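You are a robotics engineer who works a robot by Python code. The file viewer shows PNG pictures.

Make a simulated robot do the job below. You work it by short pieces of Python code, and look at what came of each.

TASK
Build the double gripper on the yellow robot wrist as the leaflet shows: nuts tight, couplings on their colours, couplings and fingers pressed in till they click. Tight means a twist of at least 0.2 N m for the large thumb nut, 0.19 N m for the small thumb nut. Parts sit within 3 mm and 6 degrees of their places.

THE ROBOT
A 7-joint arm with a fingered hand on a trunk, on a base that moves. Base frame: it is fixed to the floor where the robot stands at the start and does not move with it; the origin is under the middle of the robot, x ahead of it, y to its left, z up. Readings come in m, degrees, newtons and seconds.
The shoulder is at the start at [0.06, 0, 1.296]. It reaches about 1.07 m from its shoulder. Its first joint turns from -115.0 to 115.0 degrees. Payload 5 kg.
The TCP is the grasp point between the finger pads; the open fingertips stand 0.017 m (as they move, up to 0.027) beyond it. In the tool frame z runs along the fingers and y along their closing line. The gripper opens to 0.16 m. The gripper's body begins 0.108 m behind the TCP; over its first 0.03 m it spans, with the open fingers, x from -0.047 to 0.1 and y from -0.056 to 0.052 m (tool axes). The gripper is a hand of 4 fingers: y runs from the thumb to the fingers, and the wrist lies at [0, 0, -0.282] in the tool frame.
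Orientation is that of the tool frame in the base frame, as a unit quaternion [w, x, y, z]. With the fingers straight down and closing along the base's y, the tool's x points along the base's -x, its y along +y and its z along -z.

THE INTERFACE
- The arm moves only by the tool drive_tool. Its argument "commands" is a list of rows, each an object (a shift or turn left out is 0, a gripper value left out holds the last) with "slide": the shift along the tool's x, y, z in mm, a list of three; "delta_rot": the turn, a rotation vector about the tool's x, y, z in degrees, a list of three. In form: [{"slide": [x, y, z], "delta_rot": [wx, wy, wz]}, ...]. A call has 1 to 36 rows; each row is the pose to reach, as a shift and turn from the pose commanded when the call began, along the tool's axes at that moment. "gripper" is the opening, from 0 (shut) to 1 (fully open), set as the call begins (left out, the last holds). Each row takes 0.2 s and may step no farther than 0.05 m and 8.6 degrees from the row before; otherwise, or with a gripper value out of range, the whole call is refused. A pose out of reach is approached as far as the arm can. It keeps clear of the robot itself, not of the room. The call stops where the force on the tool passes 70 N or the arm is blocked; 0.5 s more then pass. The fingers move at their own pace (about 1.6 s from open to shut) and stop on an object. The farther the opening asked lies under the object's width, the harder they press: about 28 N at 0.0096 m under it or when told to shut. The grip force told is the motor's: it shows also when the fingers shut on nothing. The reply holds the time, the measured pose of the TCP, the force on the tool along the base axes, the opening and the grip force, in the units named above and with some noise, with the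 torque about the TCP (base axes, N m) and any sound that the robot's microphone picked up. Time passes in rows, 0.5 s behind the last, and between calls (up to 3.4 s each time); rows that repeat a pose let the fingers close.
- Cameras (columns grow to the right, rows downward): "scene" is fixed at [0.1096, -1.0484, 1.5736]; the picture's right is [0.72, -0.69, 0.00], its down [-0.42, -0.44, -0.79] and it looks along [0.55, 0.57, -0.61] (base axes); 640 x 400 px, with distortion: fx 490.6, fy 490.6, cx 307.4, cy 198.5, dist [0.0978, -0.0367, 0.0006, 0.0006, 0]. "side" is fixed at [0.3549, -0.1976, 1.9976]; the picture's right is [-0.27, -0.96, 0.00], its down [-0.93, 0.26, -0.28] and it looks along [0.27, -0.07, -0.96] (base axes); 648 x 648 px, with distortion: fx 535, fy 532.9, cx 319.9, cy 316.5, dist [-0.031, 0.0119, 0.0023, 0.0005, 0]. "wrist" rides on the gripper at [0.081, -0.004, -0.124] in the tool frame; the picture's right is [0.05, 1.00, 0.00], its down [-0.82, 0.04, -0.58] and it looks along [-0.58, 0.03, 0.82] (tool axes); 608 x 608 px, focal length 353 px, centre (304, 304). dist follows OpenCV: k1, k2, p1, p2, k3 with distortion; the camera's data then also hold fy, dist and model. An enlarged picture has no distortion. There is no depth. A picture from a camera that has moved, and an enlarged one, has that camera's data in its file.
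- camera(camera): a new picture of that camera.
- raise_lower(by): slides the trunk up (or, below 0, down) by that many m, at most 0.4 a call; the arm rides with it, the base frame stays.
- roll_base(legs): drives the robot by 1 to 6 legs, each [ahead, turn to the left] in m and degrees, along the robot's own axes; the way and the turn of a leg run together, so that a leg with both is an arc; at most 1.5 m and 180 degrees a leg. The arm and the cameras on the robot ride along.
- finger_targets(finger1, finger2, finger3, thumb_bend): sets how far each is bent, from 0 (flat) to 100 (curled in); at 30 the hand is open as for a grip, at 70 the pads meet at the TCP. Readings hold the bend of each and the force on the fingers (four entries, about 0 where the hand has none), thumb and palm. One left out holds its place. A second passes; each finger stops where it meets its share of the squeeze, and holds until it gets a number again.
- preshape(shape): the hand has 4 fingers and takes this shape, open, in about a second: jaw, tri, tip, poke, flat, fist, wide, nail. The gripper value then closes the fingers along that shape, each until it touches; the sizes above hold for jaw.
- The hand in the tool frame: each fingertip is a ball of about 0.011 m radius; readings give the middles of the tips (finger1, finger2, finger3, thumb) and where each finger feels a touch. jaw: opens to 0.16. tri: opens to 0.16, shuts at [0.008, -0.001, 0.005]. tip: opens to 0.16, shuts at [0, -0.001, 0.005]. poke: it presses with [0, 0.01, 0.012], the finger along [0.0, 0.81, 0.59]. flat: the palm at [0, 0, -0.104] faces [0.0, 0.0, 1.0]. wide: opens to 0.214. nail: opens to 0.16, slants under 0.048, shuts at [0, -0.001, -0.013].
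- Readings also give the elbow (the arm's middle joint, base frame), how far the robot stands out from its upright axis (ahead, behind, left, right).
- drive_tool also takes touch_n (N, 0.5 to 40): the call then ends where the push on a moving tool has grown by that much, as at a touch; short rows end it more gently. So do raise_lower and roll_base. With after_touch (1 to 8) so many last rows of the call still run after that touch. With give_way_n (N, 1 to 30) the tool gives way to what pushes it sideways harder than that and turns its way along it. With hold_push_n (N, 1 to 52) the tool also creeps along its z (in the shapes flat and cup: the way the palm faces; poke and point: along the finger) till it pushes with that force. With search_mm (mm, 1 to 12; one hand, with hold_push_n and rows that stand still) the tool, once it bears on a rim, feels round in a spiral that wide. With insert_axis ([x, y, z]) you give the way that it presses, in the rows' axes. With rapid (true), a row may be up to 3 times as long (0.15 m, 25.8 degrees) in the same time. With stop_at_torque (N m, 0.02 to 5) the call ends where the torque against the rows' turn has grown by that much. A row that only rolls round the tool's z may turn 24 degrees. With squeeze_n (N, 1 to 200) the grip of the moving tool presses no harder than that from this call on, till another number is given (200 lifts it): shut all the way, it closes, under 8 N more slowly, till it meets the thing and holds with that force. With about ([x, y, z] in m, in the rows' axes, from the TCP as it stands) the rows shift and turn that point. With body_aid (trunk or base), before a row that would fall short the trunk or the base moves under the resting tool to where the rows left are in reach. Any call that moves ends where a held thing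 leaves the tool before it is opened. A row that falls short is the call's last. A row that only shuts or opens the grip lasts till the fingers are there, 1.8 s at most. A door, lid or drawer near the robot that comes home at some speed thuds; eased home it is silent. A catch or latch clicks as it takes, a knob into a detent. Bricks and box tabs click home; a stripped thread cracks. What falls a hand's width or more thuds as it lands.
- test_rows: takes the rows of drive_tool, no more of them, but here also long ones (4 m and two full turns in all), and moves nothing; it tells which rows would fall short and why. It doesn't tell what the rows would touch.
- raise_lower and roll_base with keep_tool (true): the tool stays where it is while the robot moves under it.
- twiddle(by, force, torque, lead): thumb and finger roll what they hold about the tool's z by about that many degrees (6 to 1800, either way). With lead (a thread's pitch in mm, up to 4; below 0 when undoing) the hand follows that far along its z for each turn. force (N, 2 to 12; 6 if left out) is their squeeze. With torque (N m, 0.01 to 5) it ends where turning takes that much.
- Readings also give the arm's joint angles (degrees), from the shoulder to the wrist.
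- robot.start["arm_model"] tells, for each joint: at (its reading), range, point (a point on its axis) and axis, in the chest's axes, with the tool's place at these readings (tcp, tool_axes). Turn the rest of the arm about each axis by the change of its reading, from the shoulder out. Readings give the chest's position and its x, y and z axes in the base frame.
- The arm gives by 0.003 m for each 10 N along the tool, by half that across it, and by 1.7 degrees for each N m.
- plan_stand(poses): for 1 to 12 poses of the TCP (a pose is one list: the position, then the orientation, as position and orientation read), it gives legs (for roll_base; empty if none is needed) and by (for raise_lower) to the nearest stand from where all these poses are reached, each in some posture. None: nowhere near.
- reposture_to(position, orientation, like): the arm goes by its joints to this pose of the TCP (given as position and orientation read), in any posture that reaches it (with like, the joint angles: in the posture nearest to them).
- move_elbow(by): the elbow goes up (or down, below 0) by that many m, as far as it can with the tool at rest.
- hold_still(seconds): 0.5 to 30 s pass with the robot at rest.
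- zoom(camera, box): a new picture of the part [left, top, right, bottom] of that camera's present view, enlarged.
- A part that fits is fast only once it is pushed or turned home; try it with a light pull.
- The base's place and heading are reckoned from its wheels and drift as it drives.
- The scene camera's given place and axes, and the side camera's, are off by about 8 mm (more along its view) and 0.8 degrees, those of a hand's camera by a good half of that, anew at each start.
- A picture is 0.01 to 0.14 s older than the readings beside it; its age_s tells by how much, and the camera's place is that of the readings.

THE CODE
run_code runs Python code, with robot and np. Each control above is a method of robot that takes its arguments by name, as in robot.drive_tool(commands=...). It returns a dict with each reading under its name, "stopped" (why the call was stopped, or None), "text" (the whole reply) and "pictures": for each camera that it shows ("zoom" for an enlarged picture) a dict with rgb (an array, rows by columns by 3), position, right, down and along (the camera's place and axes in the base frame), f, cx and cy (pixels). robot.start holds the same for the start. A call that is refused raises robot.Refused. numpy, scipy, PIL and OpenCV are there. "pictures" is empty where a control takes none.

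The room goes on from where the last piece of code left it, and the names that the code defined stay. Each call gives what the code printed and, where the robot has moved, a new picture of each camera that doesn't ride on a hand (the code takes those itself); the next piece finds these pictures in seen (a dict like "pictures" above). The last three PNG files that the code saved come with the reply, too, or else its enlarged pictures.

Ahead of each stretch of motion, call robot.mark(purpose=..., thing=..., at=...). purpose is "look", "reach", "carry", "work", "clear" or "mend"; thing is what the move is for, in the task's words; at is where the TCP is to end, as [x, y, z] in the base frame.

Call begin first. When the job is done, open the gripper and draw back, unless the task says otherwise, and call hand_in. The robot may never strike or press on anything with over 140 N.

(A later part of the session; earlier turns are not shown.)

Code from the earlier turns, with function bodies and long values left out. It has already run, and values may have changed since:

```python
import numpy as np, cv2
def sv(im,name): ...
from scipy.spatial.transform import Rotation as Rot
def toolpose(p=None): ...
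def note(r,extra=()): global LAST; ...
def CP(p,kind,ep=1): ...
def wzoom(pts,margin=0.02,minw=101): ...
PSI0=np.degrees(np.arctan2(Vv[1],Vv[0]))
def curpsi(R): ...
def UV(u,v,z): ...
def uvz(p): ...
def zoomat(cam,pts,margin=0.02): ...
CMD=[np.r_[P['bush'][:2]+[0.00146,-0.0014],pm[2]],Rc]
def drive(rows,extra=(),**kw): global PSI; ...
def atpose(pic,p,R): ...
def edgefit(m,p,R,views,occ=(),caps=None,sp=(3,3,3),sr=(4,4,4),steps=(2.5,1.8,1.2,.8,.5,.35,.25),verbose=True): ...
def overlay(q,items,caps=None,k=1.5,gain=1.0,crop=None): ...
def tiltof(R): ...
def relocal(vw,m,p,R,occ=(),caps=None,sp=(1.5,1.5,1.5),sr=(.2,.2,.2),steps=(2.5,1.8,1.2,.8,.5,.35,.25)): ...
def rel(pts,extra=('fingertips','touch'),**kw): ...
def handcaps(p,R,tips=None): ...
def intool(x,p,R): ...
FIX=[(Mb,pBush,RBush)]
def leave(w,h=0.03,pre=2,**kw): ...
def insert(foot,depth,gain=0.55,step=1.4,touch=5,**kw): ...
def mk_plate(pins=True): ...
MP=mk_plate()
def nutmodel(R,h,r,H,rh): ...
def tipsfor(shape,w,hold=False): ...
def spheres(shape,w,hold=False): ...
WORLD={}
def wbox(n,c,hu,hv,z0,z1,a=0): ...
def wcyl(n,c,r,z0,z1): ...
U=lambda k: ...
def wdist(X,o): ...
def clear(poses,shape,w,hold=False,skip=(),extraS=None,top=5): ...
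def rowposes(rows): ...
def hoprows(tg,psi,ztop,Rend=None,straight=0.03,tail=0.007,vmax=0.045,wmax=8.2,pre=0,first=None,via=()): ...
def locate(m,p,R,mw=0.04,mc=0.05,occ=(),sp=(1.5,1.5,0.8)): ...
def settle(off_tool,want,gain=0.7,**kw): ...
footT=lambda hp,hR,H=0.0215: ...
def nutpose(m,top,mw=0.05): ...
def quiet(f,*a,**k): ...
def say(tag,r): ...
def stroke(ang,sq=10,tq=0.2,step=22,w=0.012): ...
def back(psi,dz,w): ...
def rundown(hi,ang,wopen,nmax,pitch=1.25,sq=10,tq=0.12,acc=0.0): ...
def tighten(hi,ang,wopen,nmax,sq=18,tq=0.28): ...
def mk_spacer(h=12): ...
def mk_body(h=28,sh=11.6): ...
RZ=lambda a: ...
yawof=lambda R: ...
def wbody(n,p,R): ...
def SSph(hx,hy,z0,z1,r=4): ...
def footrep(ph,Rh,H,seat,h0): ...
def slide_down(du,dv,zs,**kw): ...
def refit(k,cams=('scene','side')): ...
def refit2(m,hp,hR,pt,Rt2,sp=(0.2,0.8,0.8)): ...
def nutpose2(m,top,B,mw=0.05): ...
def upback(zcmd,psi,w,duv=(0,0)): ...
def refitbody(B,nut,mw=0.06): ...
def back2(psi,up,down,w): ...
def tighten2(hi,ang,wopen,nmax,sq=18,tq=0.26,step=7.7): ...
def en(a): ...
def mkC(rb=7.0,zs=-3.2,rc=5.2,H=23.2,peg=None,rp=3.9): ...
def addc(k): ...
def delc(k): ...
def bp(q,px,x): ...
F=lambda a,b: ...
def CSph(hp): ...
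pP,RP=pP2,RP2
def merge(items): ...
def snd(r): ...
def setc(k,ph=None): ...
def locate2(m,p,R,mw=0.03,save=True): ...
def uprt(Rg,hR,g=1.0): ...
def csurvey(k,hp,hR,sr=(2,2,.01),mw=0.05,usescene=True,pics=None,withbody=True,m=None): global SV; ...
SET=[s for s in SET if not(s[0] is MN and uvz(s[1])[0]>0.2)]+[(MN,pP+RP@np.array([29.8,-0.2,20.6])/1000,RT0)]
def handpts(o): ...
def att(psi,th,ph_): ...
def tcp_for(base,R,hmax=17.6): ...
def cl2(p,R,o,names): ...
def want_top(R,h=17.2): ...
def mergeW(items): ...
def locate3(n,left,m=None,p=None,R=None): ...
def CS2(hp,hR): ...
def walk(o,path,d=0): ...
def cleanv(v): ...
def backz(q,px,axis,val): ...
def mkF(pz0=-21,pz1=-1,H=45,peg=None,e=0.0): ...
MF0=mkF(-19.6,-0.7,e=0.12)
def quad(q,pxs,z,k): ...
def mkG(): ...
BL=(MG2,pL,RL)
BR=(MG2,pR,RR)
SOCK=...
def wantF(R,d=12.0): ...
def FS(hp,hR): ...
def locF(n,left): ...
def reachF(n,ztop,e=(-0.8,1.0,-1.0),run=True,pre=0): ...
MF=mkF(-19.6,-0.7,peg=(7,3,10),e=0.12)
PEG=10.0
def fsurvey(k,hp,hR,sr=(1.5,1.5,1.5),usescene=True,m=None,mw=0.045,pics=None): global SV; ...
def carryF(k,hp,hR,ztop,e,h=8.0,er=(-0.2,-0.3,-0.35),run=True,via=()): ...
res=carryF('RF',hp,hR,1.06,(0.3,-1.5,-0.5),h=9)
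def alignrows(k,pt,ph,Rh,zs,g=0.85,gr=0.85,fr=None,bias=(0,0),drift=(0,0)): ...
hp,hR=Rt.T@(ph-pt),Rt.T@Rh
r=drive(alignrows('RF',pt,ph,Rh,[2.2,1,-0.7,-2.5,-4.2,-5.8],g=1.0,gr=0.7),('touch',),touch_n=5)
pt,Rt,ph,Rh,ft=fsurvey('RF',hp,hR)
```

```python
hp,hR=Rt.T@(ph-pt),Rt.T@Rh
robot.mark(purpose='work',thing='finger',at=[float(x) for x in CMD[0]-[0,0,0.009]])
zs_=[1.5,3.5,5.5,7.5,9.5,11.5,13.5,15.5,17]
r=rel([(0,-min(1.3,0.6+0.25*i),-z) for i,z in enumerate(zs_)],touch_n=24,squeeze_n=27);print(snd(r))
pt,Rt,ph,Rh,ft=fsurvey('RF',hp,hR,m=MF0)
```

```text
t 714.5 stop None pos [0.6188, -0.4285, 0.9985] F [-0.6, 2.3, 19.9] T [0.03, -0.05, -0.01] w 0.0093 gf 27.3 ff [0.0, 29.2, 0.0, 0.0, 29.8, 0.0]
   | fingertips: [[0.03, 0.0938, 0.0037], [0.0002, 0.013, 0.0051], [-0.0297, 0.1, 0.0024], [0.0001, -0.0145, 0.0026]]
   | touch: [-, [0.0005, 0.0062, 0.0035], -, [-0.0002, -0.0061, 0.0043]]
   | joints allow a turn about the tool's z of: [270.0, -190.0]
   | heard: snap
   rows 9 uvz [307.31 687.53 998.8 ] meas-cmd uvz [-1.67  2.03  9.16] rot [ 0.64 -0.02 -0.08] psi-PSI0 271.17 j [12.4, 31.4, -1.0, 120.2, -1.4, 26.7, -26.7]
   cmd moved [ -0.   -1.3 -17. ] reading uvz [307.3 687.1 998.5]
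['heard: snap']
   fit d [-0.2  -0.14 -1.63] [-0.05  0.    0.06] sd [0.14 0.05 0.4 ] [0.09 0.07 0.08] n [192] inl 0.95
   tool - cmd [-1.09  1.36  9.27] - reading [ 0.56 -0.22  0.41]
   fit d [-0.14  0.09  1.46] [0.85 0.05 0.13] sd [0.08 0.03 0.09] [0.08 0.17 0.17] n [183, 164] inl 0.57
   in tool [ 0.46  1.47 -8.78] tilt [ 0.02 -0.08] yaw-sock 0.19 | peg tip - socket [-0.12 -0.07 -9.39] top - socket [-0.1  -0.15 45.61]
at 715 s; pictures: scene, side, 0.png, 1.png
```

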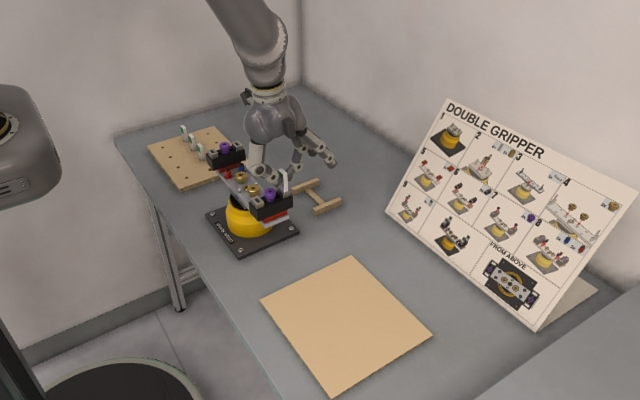

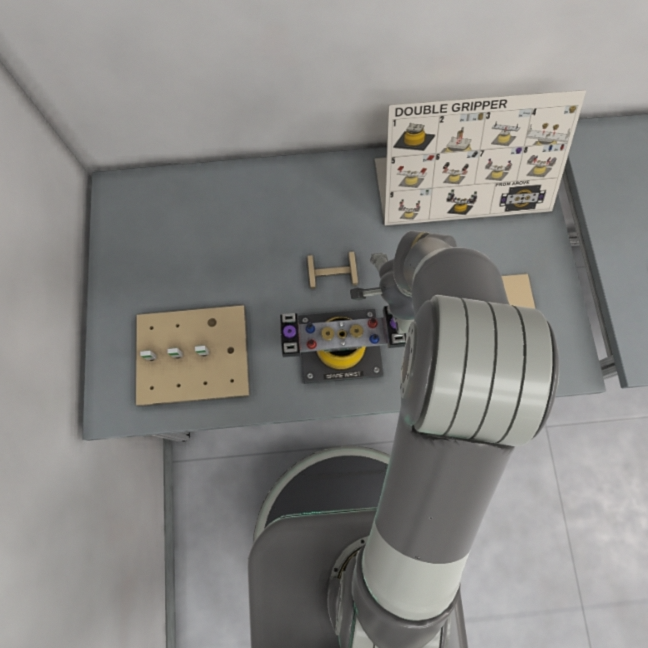

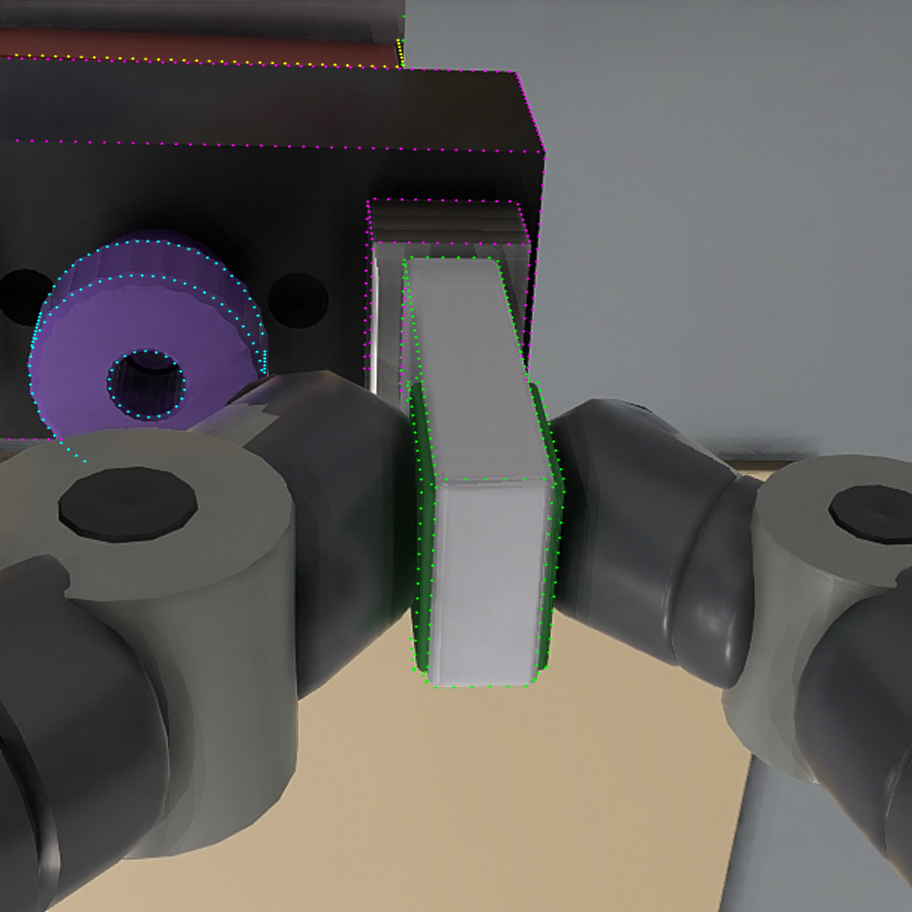

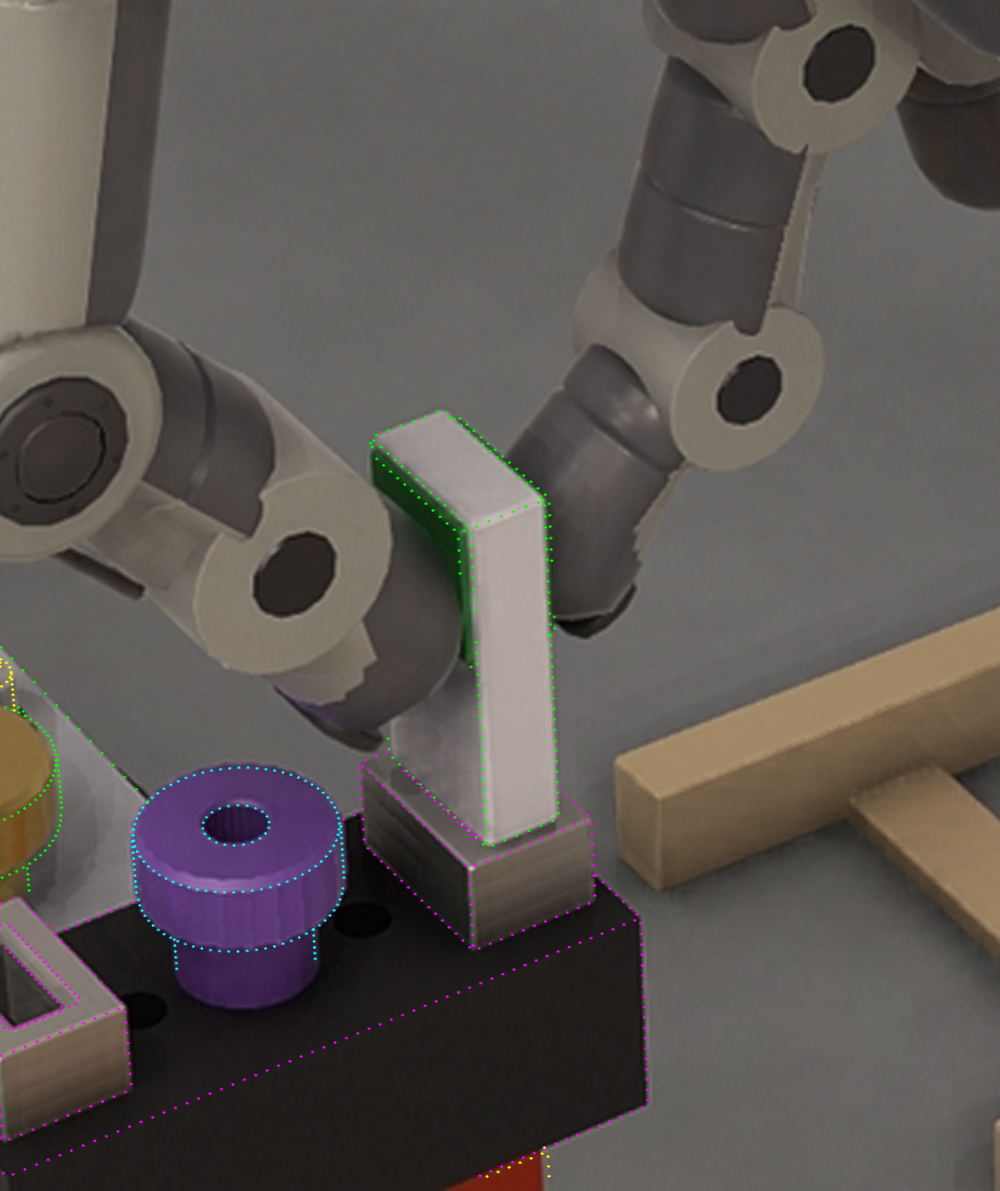

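```python
hp,hR=Rt.T@(ph-pt),Rt.T@Rh
r=rel([(0,0.3,4),(0,0.6,8),(0,0.8,11),(0,0.8,13),(0,0.8,13)]);print(snd(r))
pt,Rt,ph,Rh,ft=fsurvey('RF',hp+[0,0,0.0015],hR,m=MF0)
```

```text
t 715.9 stop None pos [0.619, -0.4299, 1.0034] F [-0.3, 0.3, -0.1] T [0.0, -0.01, 0.0] w 0.0083 gf 26.9 ff [0.0, 23.8, 0.0, 0.0, 23.9, 0.0]
   | fingertips: [[0.03, 0.0938, 0.0037], [0.0002, 0.013, 0.0051], [-0.0297, 0.1, 0.0024], [0.0001, -0.0145, 0.0026]]
   | touch: [-, [-0.0005, 0.0059, 0.0048], -, [0.0001, -0.0061, 0.0038]]
   | joints allow a turn about the tool's z of: [270.0, -190.0]
   | heard: pop
   rows 5 uvz [ 308.14  686.45 1004.56] meas-cmd uvz [-0.84  0.15  1.92] rot [ 0.15 -0.03 -0.13] psi-PSI0 271.13 j [12.1, 30.7, -1.2, 120.0, -1.9, 28.0, -26.7]
   cmd moved [ 0.   0.8 13. ] reading uvz [ 308.7  687.5 1003.4]
['heard: pop']
   fit d [ 0.89 -0.46 -0.82] [-0.06  0.01  0.04] sd [0.14 0.05 0.39] [0.09 0.08 0.08] n [217] inl 0.83
   tool - cmd [-1.13  1.38  1.98] - reading [-0.82  0.15  1.22]
   fit d [ 0.22 -0.62 -0.04] [ 0.2  -0.02 -0.64] sd [0.08 0.03 0.09] [0.08 0.17 0.19] n [176, 154] inl 0.54
   in tool [ 0.24  0.85 -7.3 ] tilt [-0.01  0.21] yaw-sock -0.47 | peg tip - socket [ 0.1   0.06 -5.21] top - socket [ 0.09  0.26 49.79]
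at 716 s; pictures: scene, side, 0.png, 1.png
```

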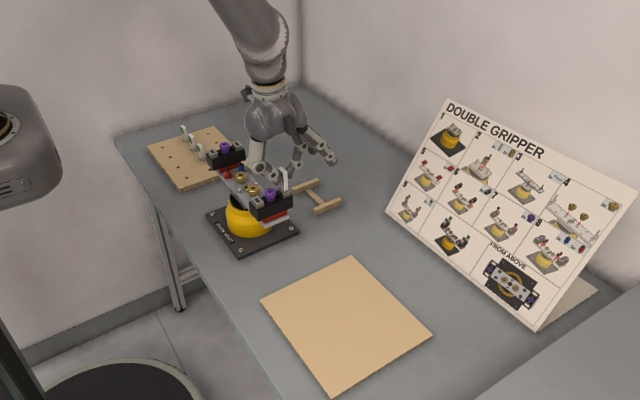

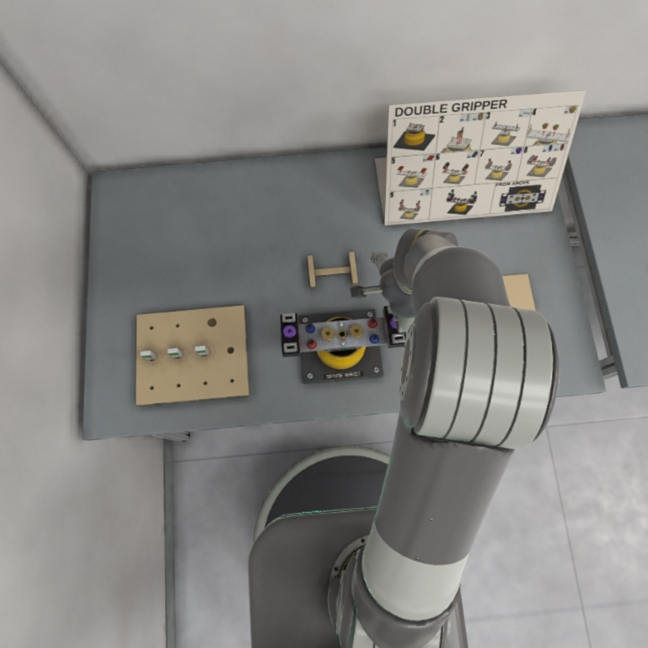

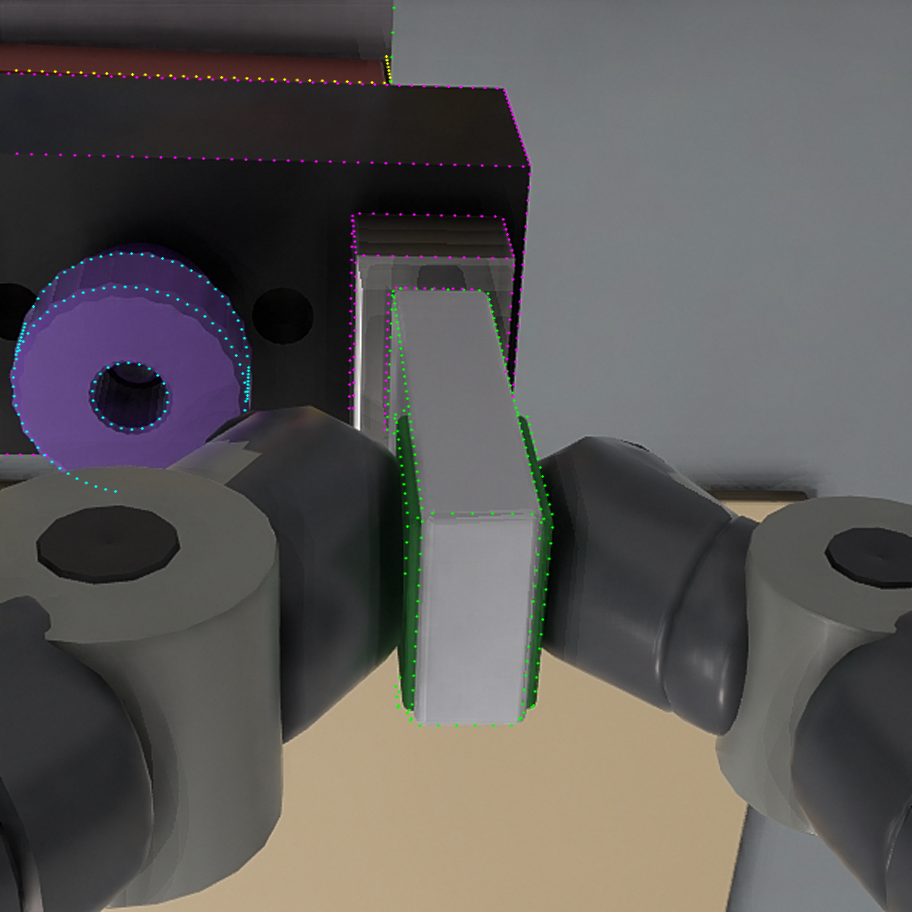

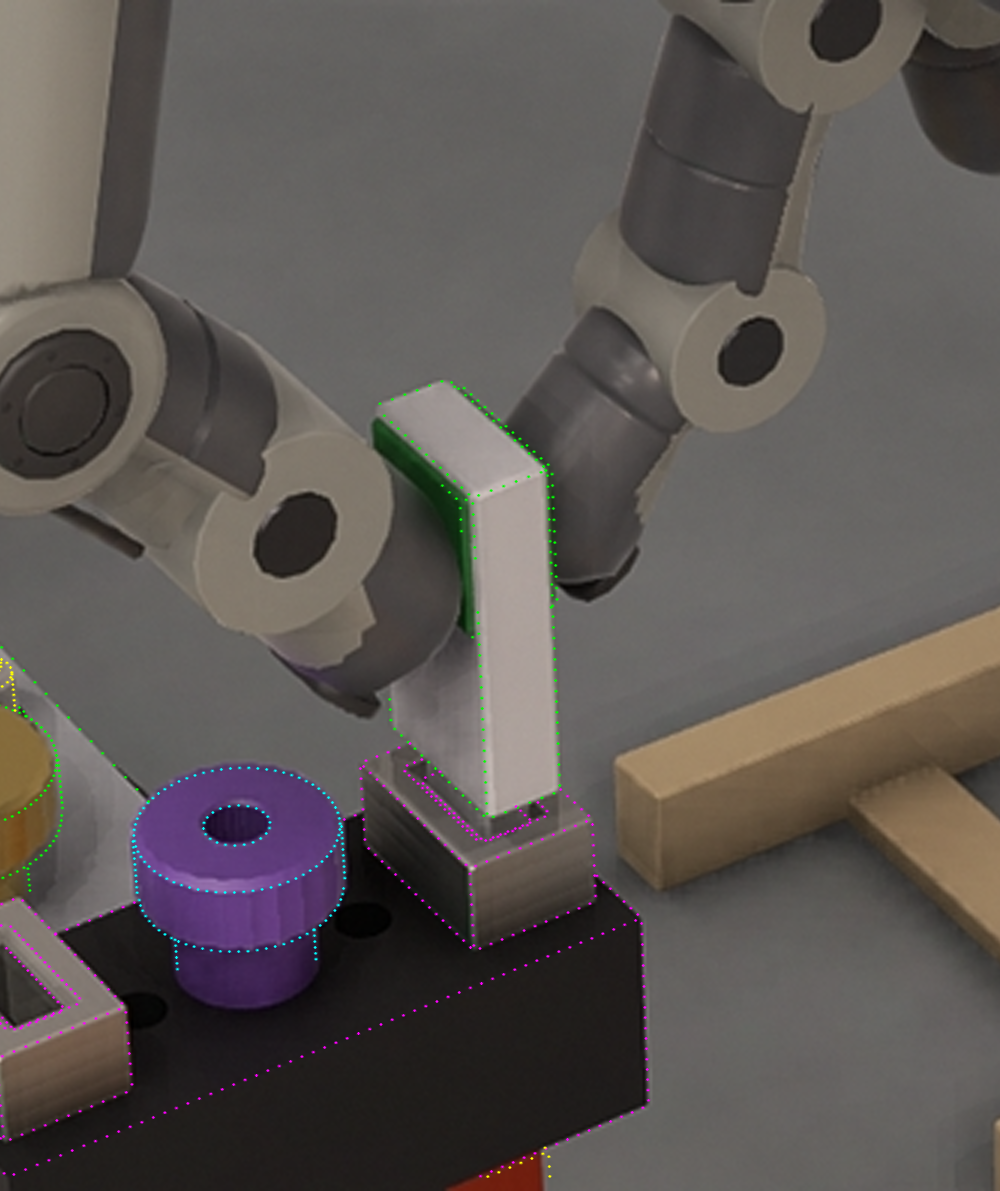

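```python
print(r['text'][-400:])
hp,hR=Rt.T@(ph-pt),Rt.T@Rh
robot.mark(purpose='mend',thing='finger',at=[float(x) for x in CMD[0]+[0,0,0.009]])
r=rel([(0,-0.1,3),(0,-0.2,6.5),(0,-0.2,9)]);print(snd(r))
pt,Rt,ph,Rh,ft=fsurvey('RF',hp,hR)
```

```text
7, -1.2, 120.0, -1.9, 28.0, -26.7]
elbow: [0.3888, -0.3263, 1.6089]
joints allow a turn about the tool's z of: [270.0, -190.0]
trunk travel left (down, up): [-0.904, 0.086]
robot x, y, heading: [0.1171, -0.2239, -11.7]
stands out: [0.647, 0.302, 0.345, 0.345]
chest position: [0.1184, -0.2232, 1.2955]
chest axes: [[0.9804, -0.1971, -0.0004], [0.1971, 0.9804, 0.0], [0.0004, -0.0001, 1.0]]
heard: pop
t 716.8 stop None pos [0.6178, -0.4283, 1.0105] F [-0.3, 0.0, 0.6] T [-0.04, -0.04, 0.02] w 0.0083 gf 27.0 ff [0.0, 24.0, 0.0, 0.1, 23.9, 0.0]
   | fingertips: [[0.03, 0.0938, 0.0037], [0.0002, 0.013, 0.0051], [-0.0297, 0.1, 0.0024], [0.0001, -0.0145, 0.0026]]
   | touch: [-, [-0.0006, 0.0057, 0.0051], -, [0.0002, -0.0065, 0.0036]]
   | joints allow a turn about the tool's z of: [270.0, -190.0]
   rows 3 uvz [ 308.25  687.3  1012.5 ] meas-cmd uvz [-0.73  1.2   0.86] rot [ 0.21 -0.04 -0.06] psi-PSI0 271.2 j [12.0, 29.7, -1.4, 120.0, -2.3, 29.2, -26.9]
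   cmd moved [ 0.  -0.2  9. ] reading uvz [ 307.3  686.1 1010.5]
[]
   fit d [ 0.06 -1.4  -1.06] [-0.07 -0.01  0.08] sd [0.14 0.04 0.39] [0.09 0.07 0.09] n [232] inl 0.81
   tool - cmd [-1.35  1.3   0.7 ] - reading [0.31 1.34 1.84]
   fit d [-0.01  0.06 -0.03] [-0.02 -0.12  0.39] sd [0.08 0.03 0.08] [0.07 0.13 0.17] n [182, 183] inl 0.57
   in tool [ 0.25  0.9  -7.27] tilt [-0.13  0.15] yaw-sock -0.06 | peg tip - socket [-0.02 -0.12  2.48] top - socket [-0.14  0.03 57.48]
at 717 s; pictures: scene, side, 0.png, 1.png
```

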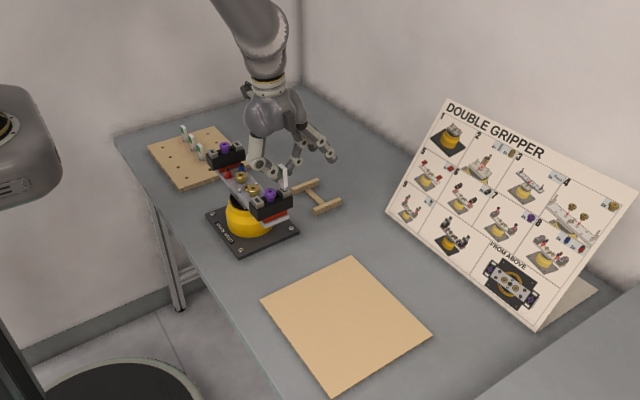

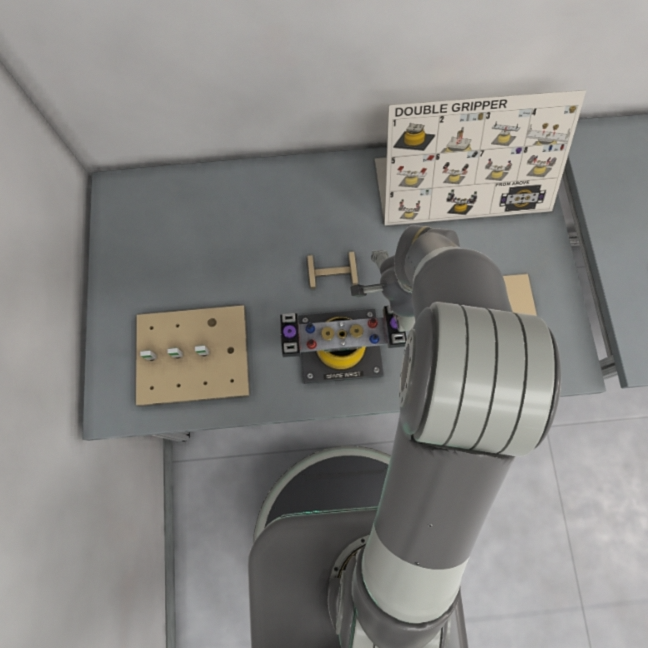

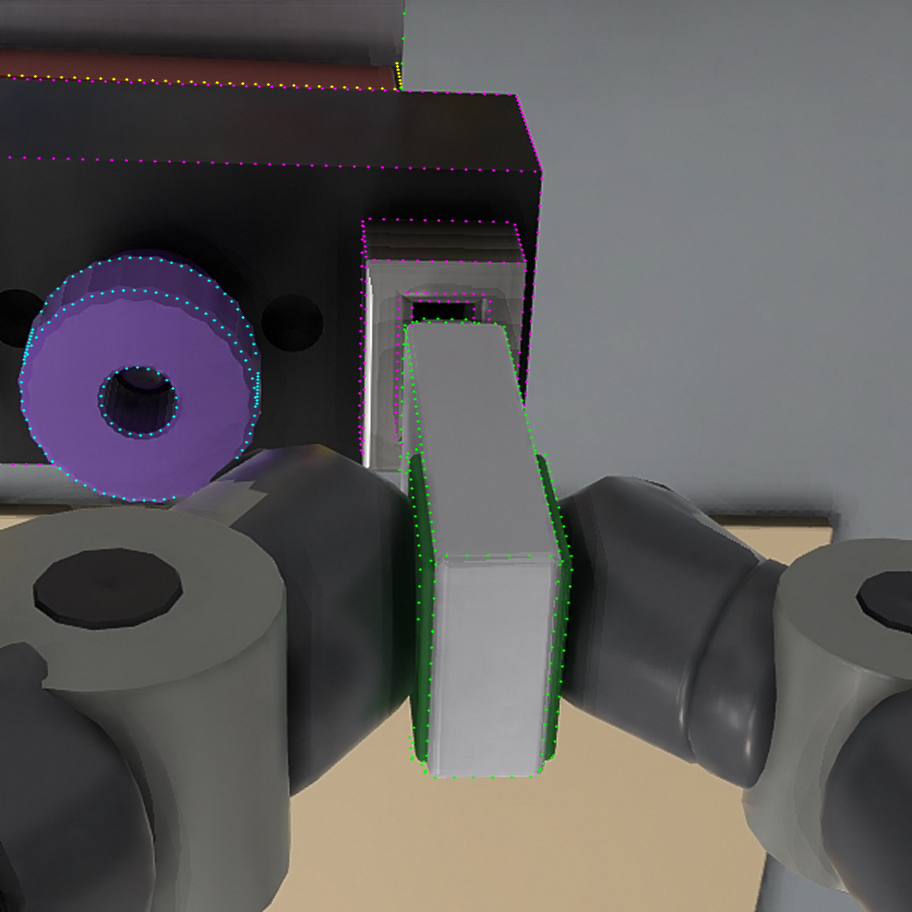

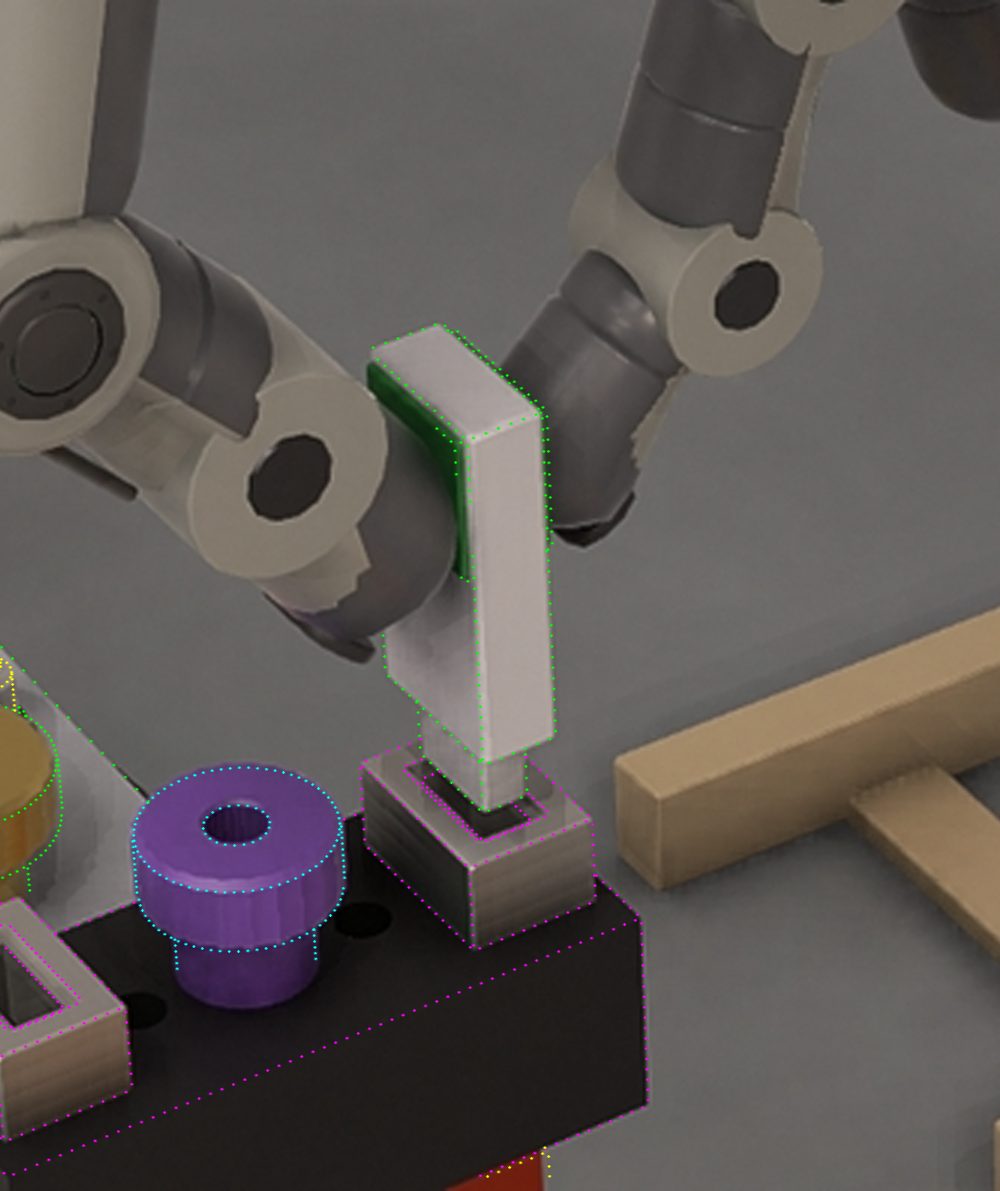

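```python
hp,hR=Rt.T@(ph-pt),Rt.T@Rh
robot.mark(purpose='work',thing='finger',at=[float(x) for x in CMD[0]-[0,0,0.013]])
zs_=[2,4.5,7,9.5,12,14.5,17,19,21,22]
r=rel([(0.1,-0.05*i,-z) for i,z in enumerate(zs_)],touch_n=26);print(snd(r))
pt,Rt,ph,Rh,ft=fsurvey('RF',hp-[0,0,0.0014],hR,m=MF0)
```

```text
t 719.0 stop None pos [0.6178, -0.4284, 0.9995] F [-1.4, 2.0, 16.7] T [-0.01, 0.0, -0.01] w 0.0088 gf 26.8 ff [0.0, 28.2, 0.0, 0.0, 29.7, 0.1]
   | fingertips: [[0.03, 0.0938, 0.0037], [0.0002, 0.013, 0.0051], [-0.0297, 0.1, 0.0024], [0.0001, -0.0145, 0.0026]]
   | touch: [-, [0.0004, 0.006, 0.0053], -, [0.0001, -0.0065, 0.0035]]
   | joints allow a turn about the tool's z of: [270.0, -190.0]
   | heard: snap
   rows 10 uvz [308.48 686.5  999.73] meas-cmd uvz [-0.6   0.85 10.09] rot [ 0.56 -0.06 -0.17] psi-PSI0 271.09 j [12.4, 31.4, -1.0, 120.1, -1.5, 26.8, -26.6]
   cmd moved [  0.1   -0.45 -22.  ] reading uvz [307.4 686.1 999.5]
['heard: snap']
   fit d [-0.12 -0.97 -1.19] [-0.03 -0.   -0.09] sd [0.15 0.05 0.4 ] [0.09 0.08 0.08] n [190] inl 0.97
   tool - cmd [-1.27  1.28  9.61] - reading [ 0.4   0.86 -0.25]
   fit d [-0.09  0.5  -0.17] [-0.11  0.2   0.03] sd [0.09 0.03 0.09] [0.08 0.17 0.17] n [183, 160] inl 0.57
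   in tool [ 0.33  1.39 -8.45] tilt [ 0.04 -0.05] yaw-sock 0.03 | peg tip - socket [-0.09 -0.07 -9.38] top - socket [-0.05 -0.11 45.62]
at 719 s; pictures: scene, side, 0.png, 1.png
```

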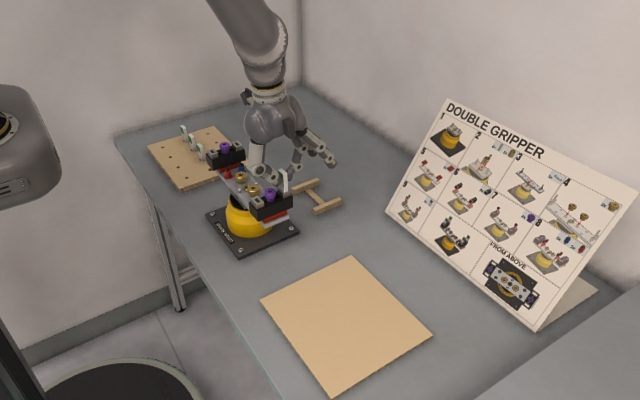

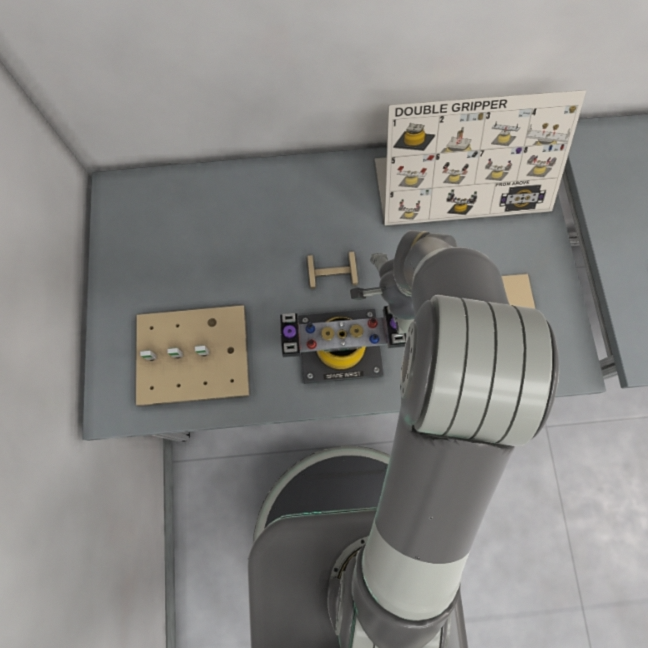

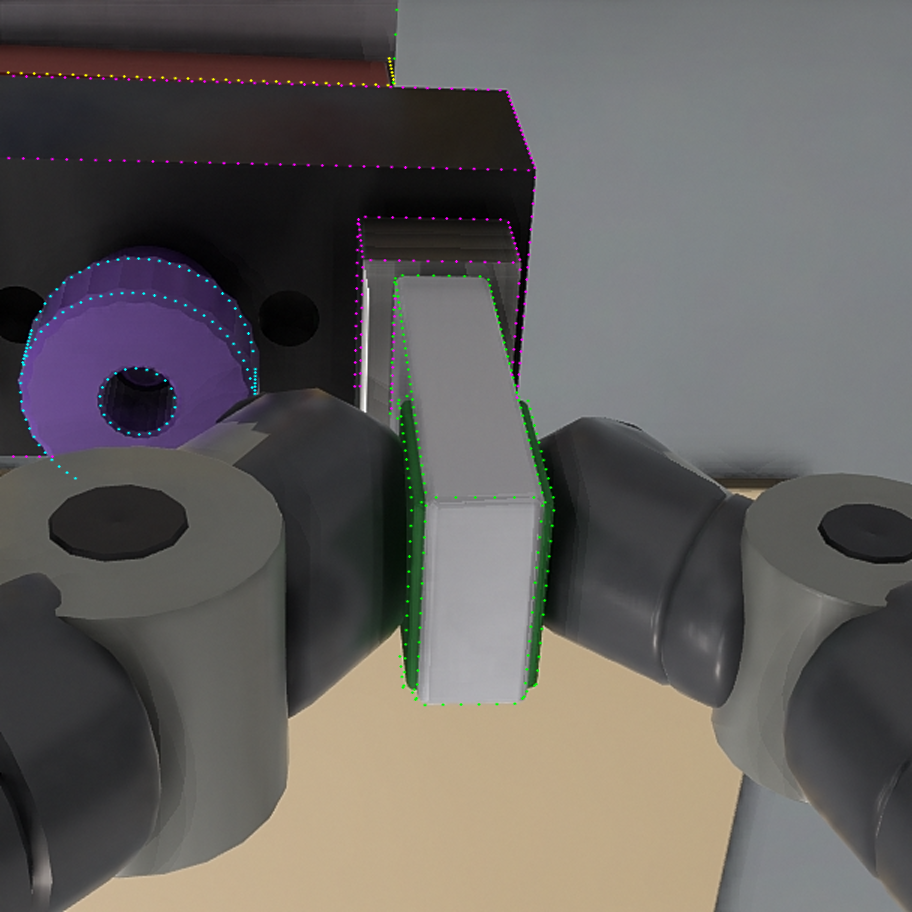

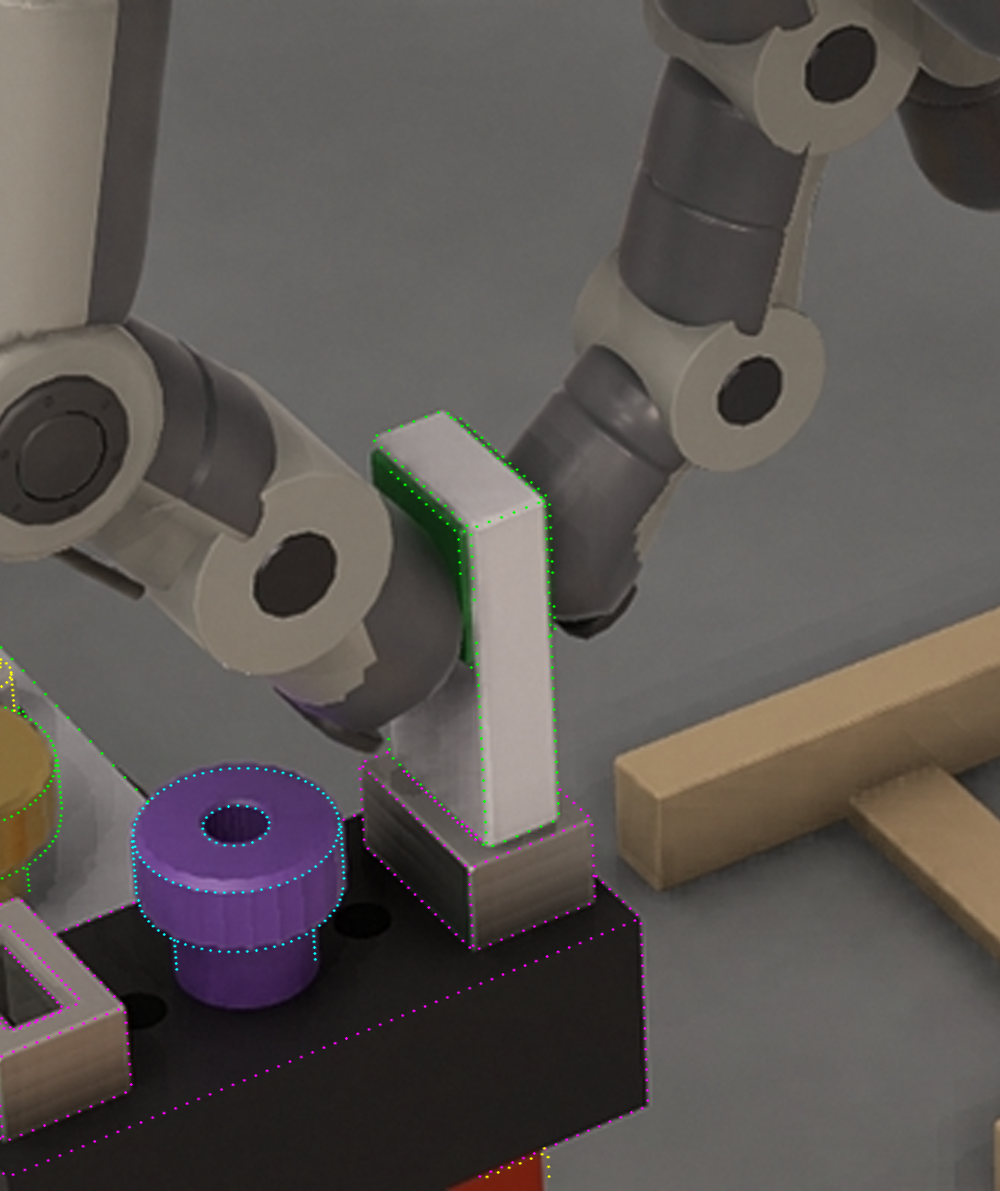

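```python
hp,hR=Rt.T@(ph-pt),Rt.T@Rh
def mF(r):
    import re
    m=re.search(r'mean force: \[([^\]]*)\]',r['text']);return np.array([float(x) for x in m.group(1).split(',')]) if m else np.array(r['ft_force'])
def lightpull(first,dv=0.6,want=2.8):
    r=rel([(0,dv*.4,first*.45),(0,dv*.8,first*.8),(0,dv,first),(0,dv,first),(0,dv,first)],extra=());F=mF(r)[2];print('   mean',mF(r),snd(r));tot=first
    for _ in range(3):
        if F<-want+0.7 or snd(r):break
        s=min(2.0,max(0.5,(F+want)/2.6));tot+=s
        r=rel([(0,0,s*.6),(0,0,s),(0,0,s),(0,0,s)],extra=());F=mF(r)[2];print('   rise',round(tot,2),'mean',mF(r),snd(r))
    return r
r=lightpull(9.3)
pt,Rt,ph,Rh,ft=fsurvey('RF',hp+[0,0,0.0013],hR,m=MF0)
```

```text
t 720.1 stop None pos [0.6184, -0.428, 0.9991] F [0.1, 0.4, -1.3] T [0.02, -0.01, 0.03] w 0.0085 gf 26.8 ff [0.0, 25.3, 0.0, 0.0, 25.2, 0.0]
   | mean force: [0.3, 0.58, -2.06]
   | touch: [-, [-0.0001, 0.0062, 0.0048], -, [0.0004, -0.0057, 0.004]]
   | joints allow a turn about the tool's z of: [270.0, -190.0]
   rows 5 uvz [ 307.17  686.43 1000.99] meas-cmd uvz [-1.91  0.18  2.05] rot [ 0.19 -0.04 -0.15] psi-PSI0 271.1 j [12.2, 31.2, -1.1, 120.1, -1.7, 27.4, -26.6]
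   cmd moved [-0.   0.6  9.3] reading uvz [306.9 686.6 999.1]
   mean [ 0.3   0.58 -2.06] []
t 721.0 stop None pos [0.6185, -0.4281, 0.9991] F [-0.6, 3.0, -2.2] T [0.0, -0.03, 0.01] w 0.0084 gf 26.8 ff [0.0, 24.9, 0.0, 0.0, 25.5, 0.0]
   | mean force: [0.29, 2.74, -2.56]
   | touch: [-, [0.0007, 0.0055, 0.0057], -, [0.0003, -0.0058, 0.0038]]
   | joints allow a turn about the tool's z of: [270.0, -190.0]
   rows 4 uvz [ 307.25  686.49 1001.01] meas-cmd uvz [-1.83  0.24  1.57] rot [ 0.15  0.01 -0.13] psi-PSI0 271.12 j [12.4, 31.2, -1.1, 120.0, -1.7, 27.5, -26.8]
   cmd moved [ 0.  -0.   0.5] reading uvz [307.  686.7 999.1]
   rise 9.8 mean [ 0.29  2.74 -2.56] []
   fit d [-0.35 -0.66 -0.91] [-0.03 -0.   -0.05] sd [0.14 0.05 0.39] [0.09 0.08 0.08] n [205] inl 0.94
   tool - cmd [-1.35  1.01  1.17] - reading [0.73 0.55 1.51]
   fit d [ 0.03 -0.44 -0.02] [ 0.33 -0.15 -0.04] sd [0.08 0.03 0.09] [0.08 0.17 0.18] n [176, 155] inl 0.61
   in tool [ 0.3   0.94 -7.17] tilt [-0.04  0.03] yaw-sock -0.01 | peg tip - socket [-0.05 -0.08 -9.34] top - socket [-0.09 -0.05 45.66]
at 721 s; pictures: scene, side, 0.png, 1.png
```

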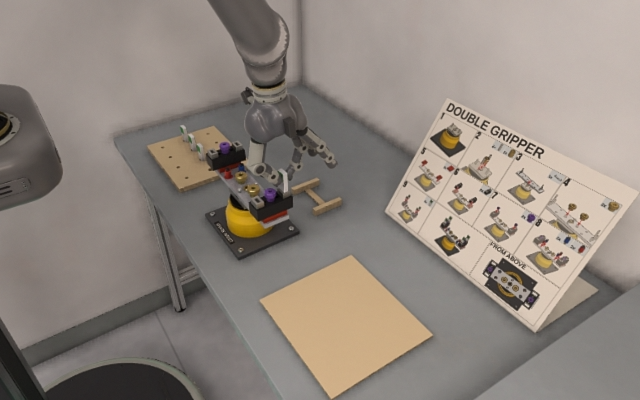

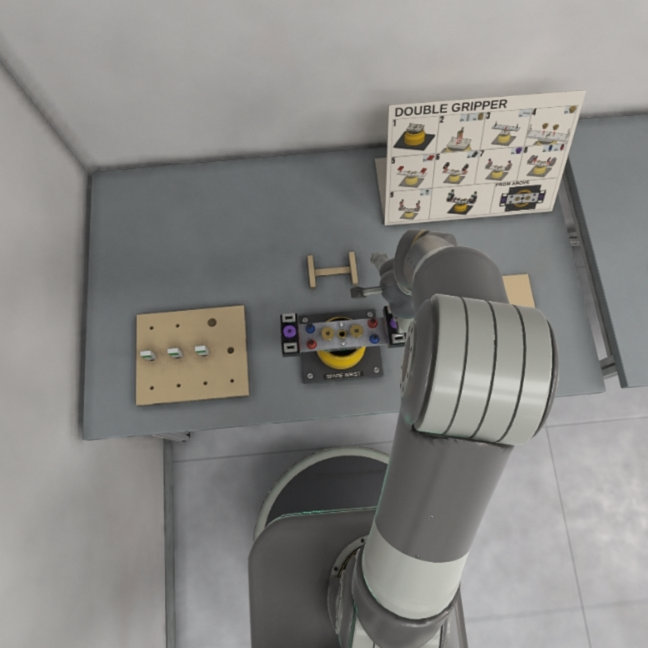

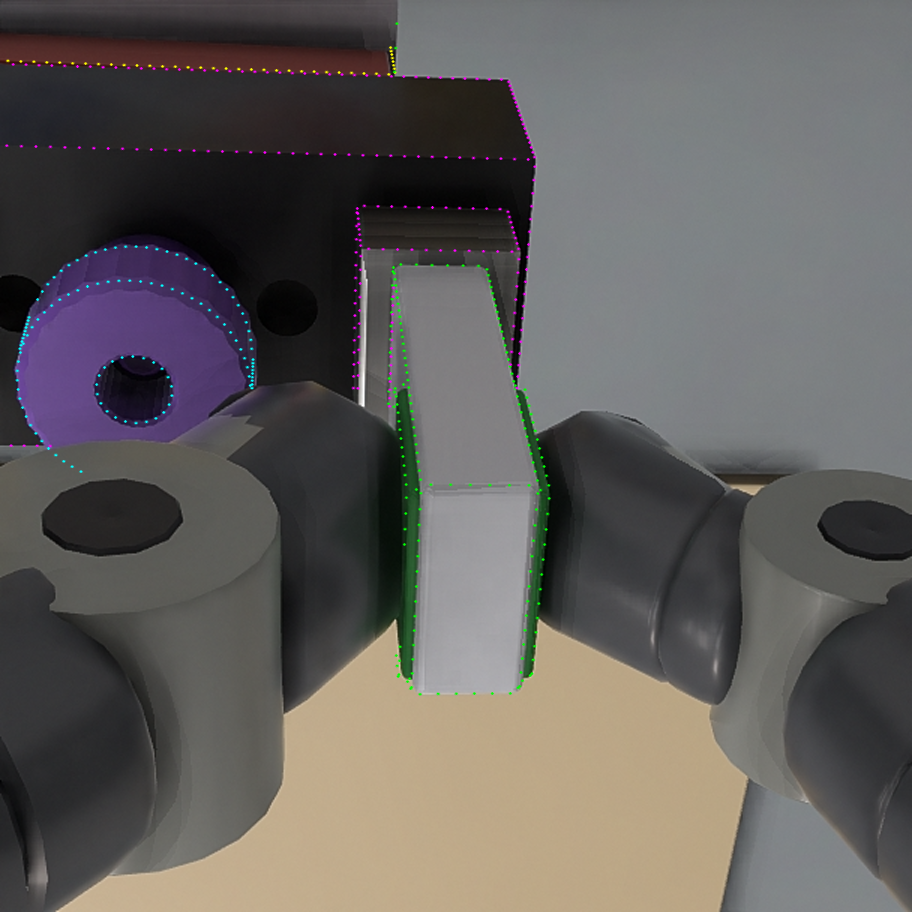

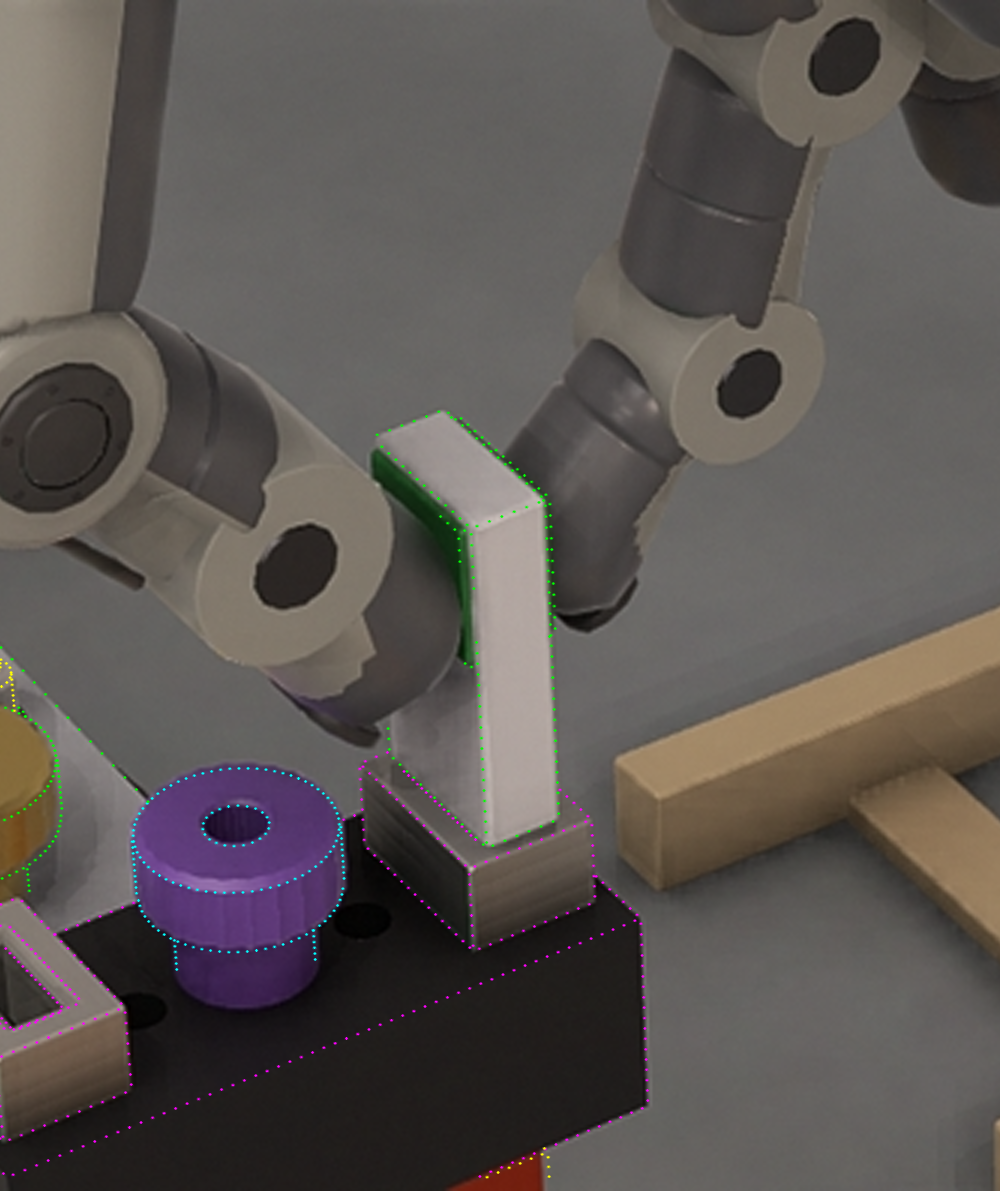

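```python
def setF(k,ph,Rh):
    SET.append((MF0,ph,Rh));c=uvz(ph)*1000;wbox('F'+k,c,11,6,c[2]-45,c[2],yawof(Rh))
def letgo(w,h=34):
    robot.mark(purpose='clear',thing='finger',at=[float(x) for x in CMD[0]+[0,0,h/1000]])
    r=rel([(0,0,-0.5),(0,0,-0.5)]+[(0,0,h*a) for a in(.12,.4,.75,1)],gripper=w/0.16);print(snd(r));return r
setF('RF',ph,Rh);r=letgo(0.028)
THF=5.7
res=reachF('f3',1.045,e=(-1.5,4.0,-1.3))
```

```text
t 723.4 stop None pos [0.6197, -0.4287, 1.0355] F [0.3, -1.0, -0.3] T [0.01, -0.05, -0.01] w 0.0297 gf 0.1 ff [0.0, 0.1, 0.0, 0.0, 0.0, 0.1]
   | fingertips: [[0.0303, 0.1222, -0.012], [-0.0004, 0.0255, 0.0061], [-0.0302, 0.1241, -0.0128], [0.0007, -0.0257, 0.0043]]
   | joints allow a turn about the tool's z of: [290.0, -190.0]
   rows 6 uvz [ 307.5   687.   1035.62] meas-cmd uvz [-1.58  0.76  2.18] rot [ 0.33 -0.03 -0.07] psi-PSI0 271.18 j [11.7, 26.8, -1.6, 120.1, -3.5, 32.4, -27.3]
   cmd moved [-0.  0. 34.] reading uvz [ 307.4  688.  1035.5]
[]
19 [('f3', (4.1, 'f20', 47)), ('FRF', (14.1, 'th0', 0)), ('board', (19.0, 'nail3', 57)), ('table', (32.2, 'nail3', 57))]
t 727.6 stop None pos [0.6768, -0.0137, 0.8566] F [-0.6, 0.1, 0.8] T [0.0, 0.0, 0.02] w 0.0298 gf 0.0 ff [0.0, 0.0, 0.1, 0.1, 0.0, 0.1]
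   | fingertips: [[0.0303, 0.1222, -0.012], [-0.0004, 0.0255, 0.0061], [-0.0302, 0.1241, -0.0128], [0.0002, -0.0271, 0.0039]]
   | joints allow a turn about the tool's z of: [210.0, -250.0]
   rows 19 uvz [-109.6   666.    857.68] meas-cmd uvz [0.05 3.34 2.45] rot [ 0.52  0.06 -0.57] psi-PSI0 269.83 j [-40.5, 54.8, -4.3, 103.5, -5.4, 19.4, 33.2]
   fit d [-0.   -1.28 -0.08] [-0.03  0.01 -0.09] sd [0.06 0.04 0.11] [0.04 0.06 0.05] n [564] inl 0.71
   wide: part in tool [ 0.49 -0.08 -3.02] tool-cmd [-0.71  3.86  1.02] -reading [ 0.69 -1.24 -0.35]
   fit d [0.33 0.12 0.07] [0.06 0.05 0.6 ] sd [0.12 0.03 0.17] [0.06 0.09 0.13] n [212] inl 0.64
   near: part in tool [ 0.16  0.06 -3.08] yaw 0.6
move [-0.46  0.31 -2.25]
at 728 s; pictures: scene, side, 0.png
```

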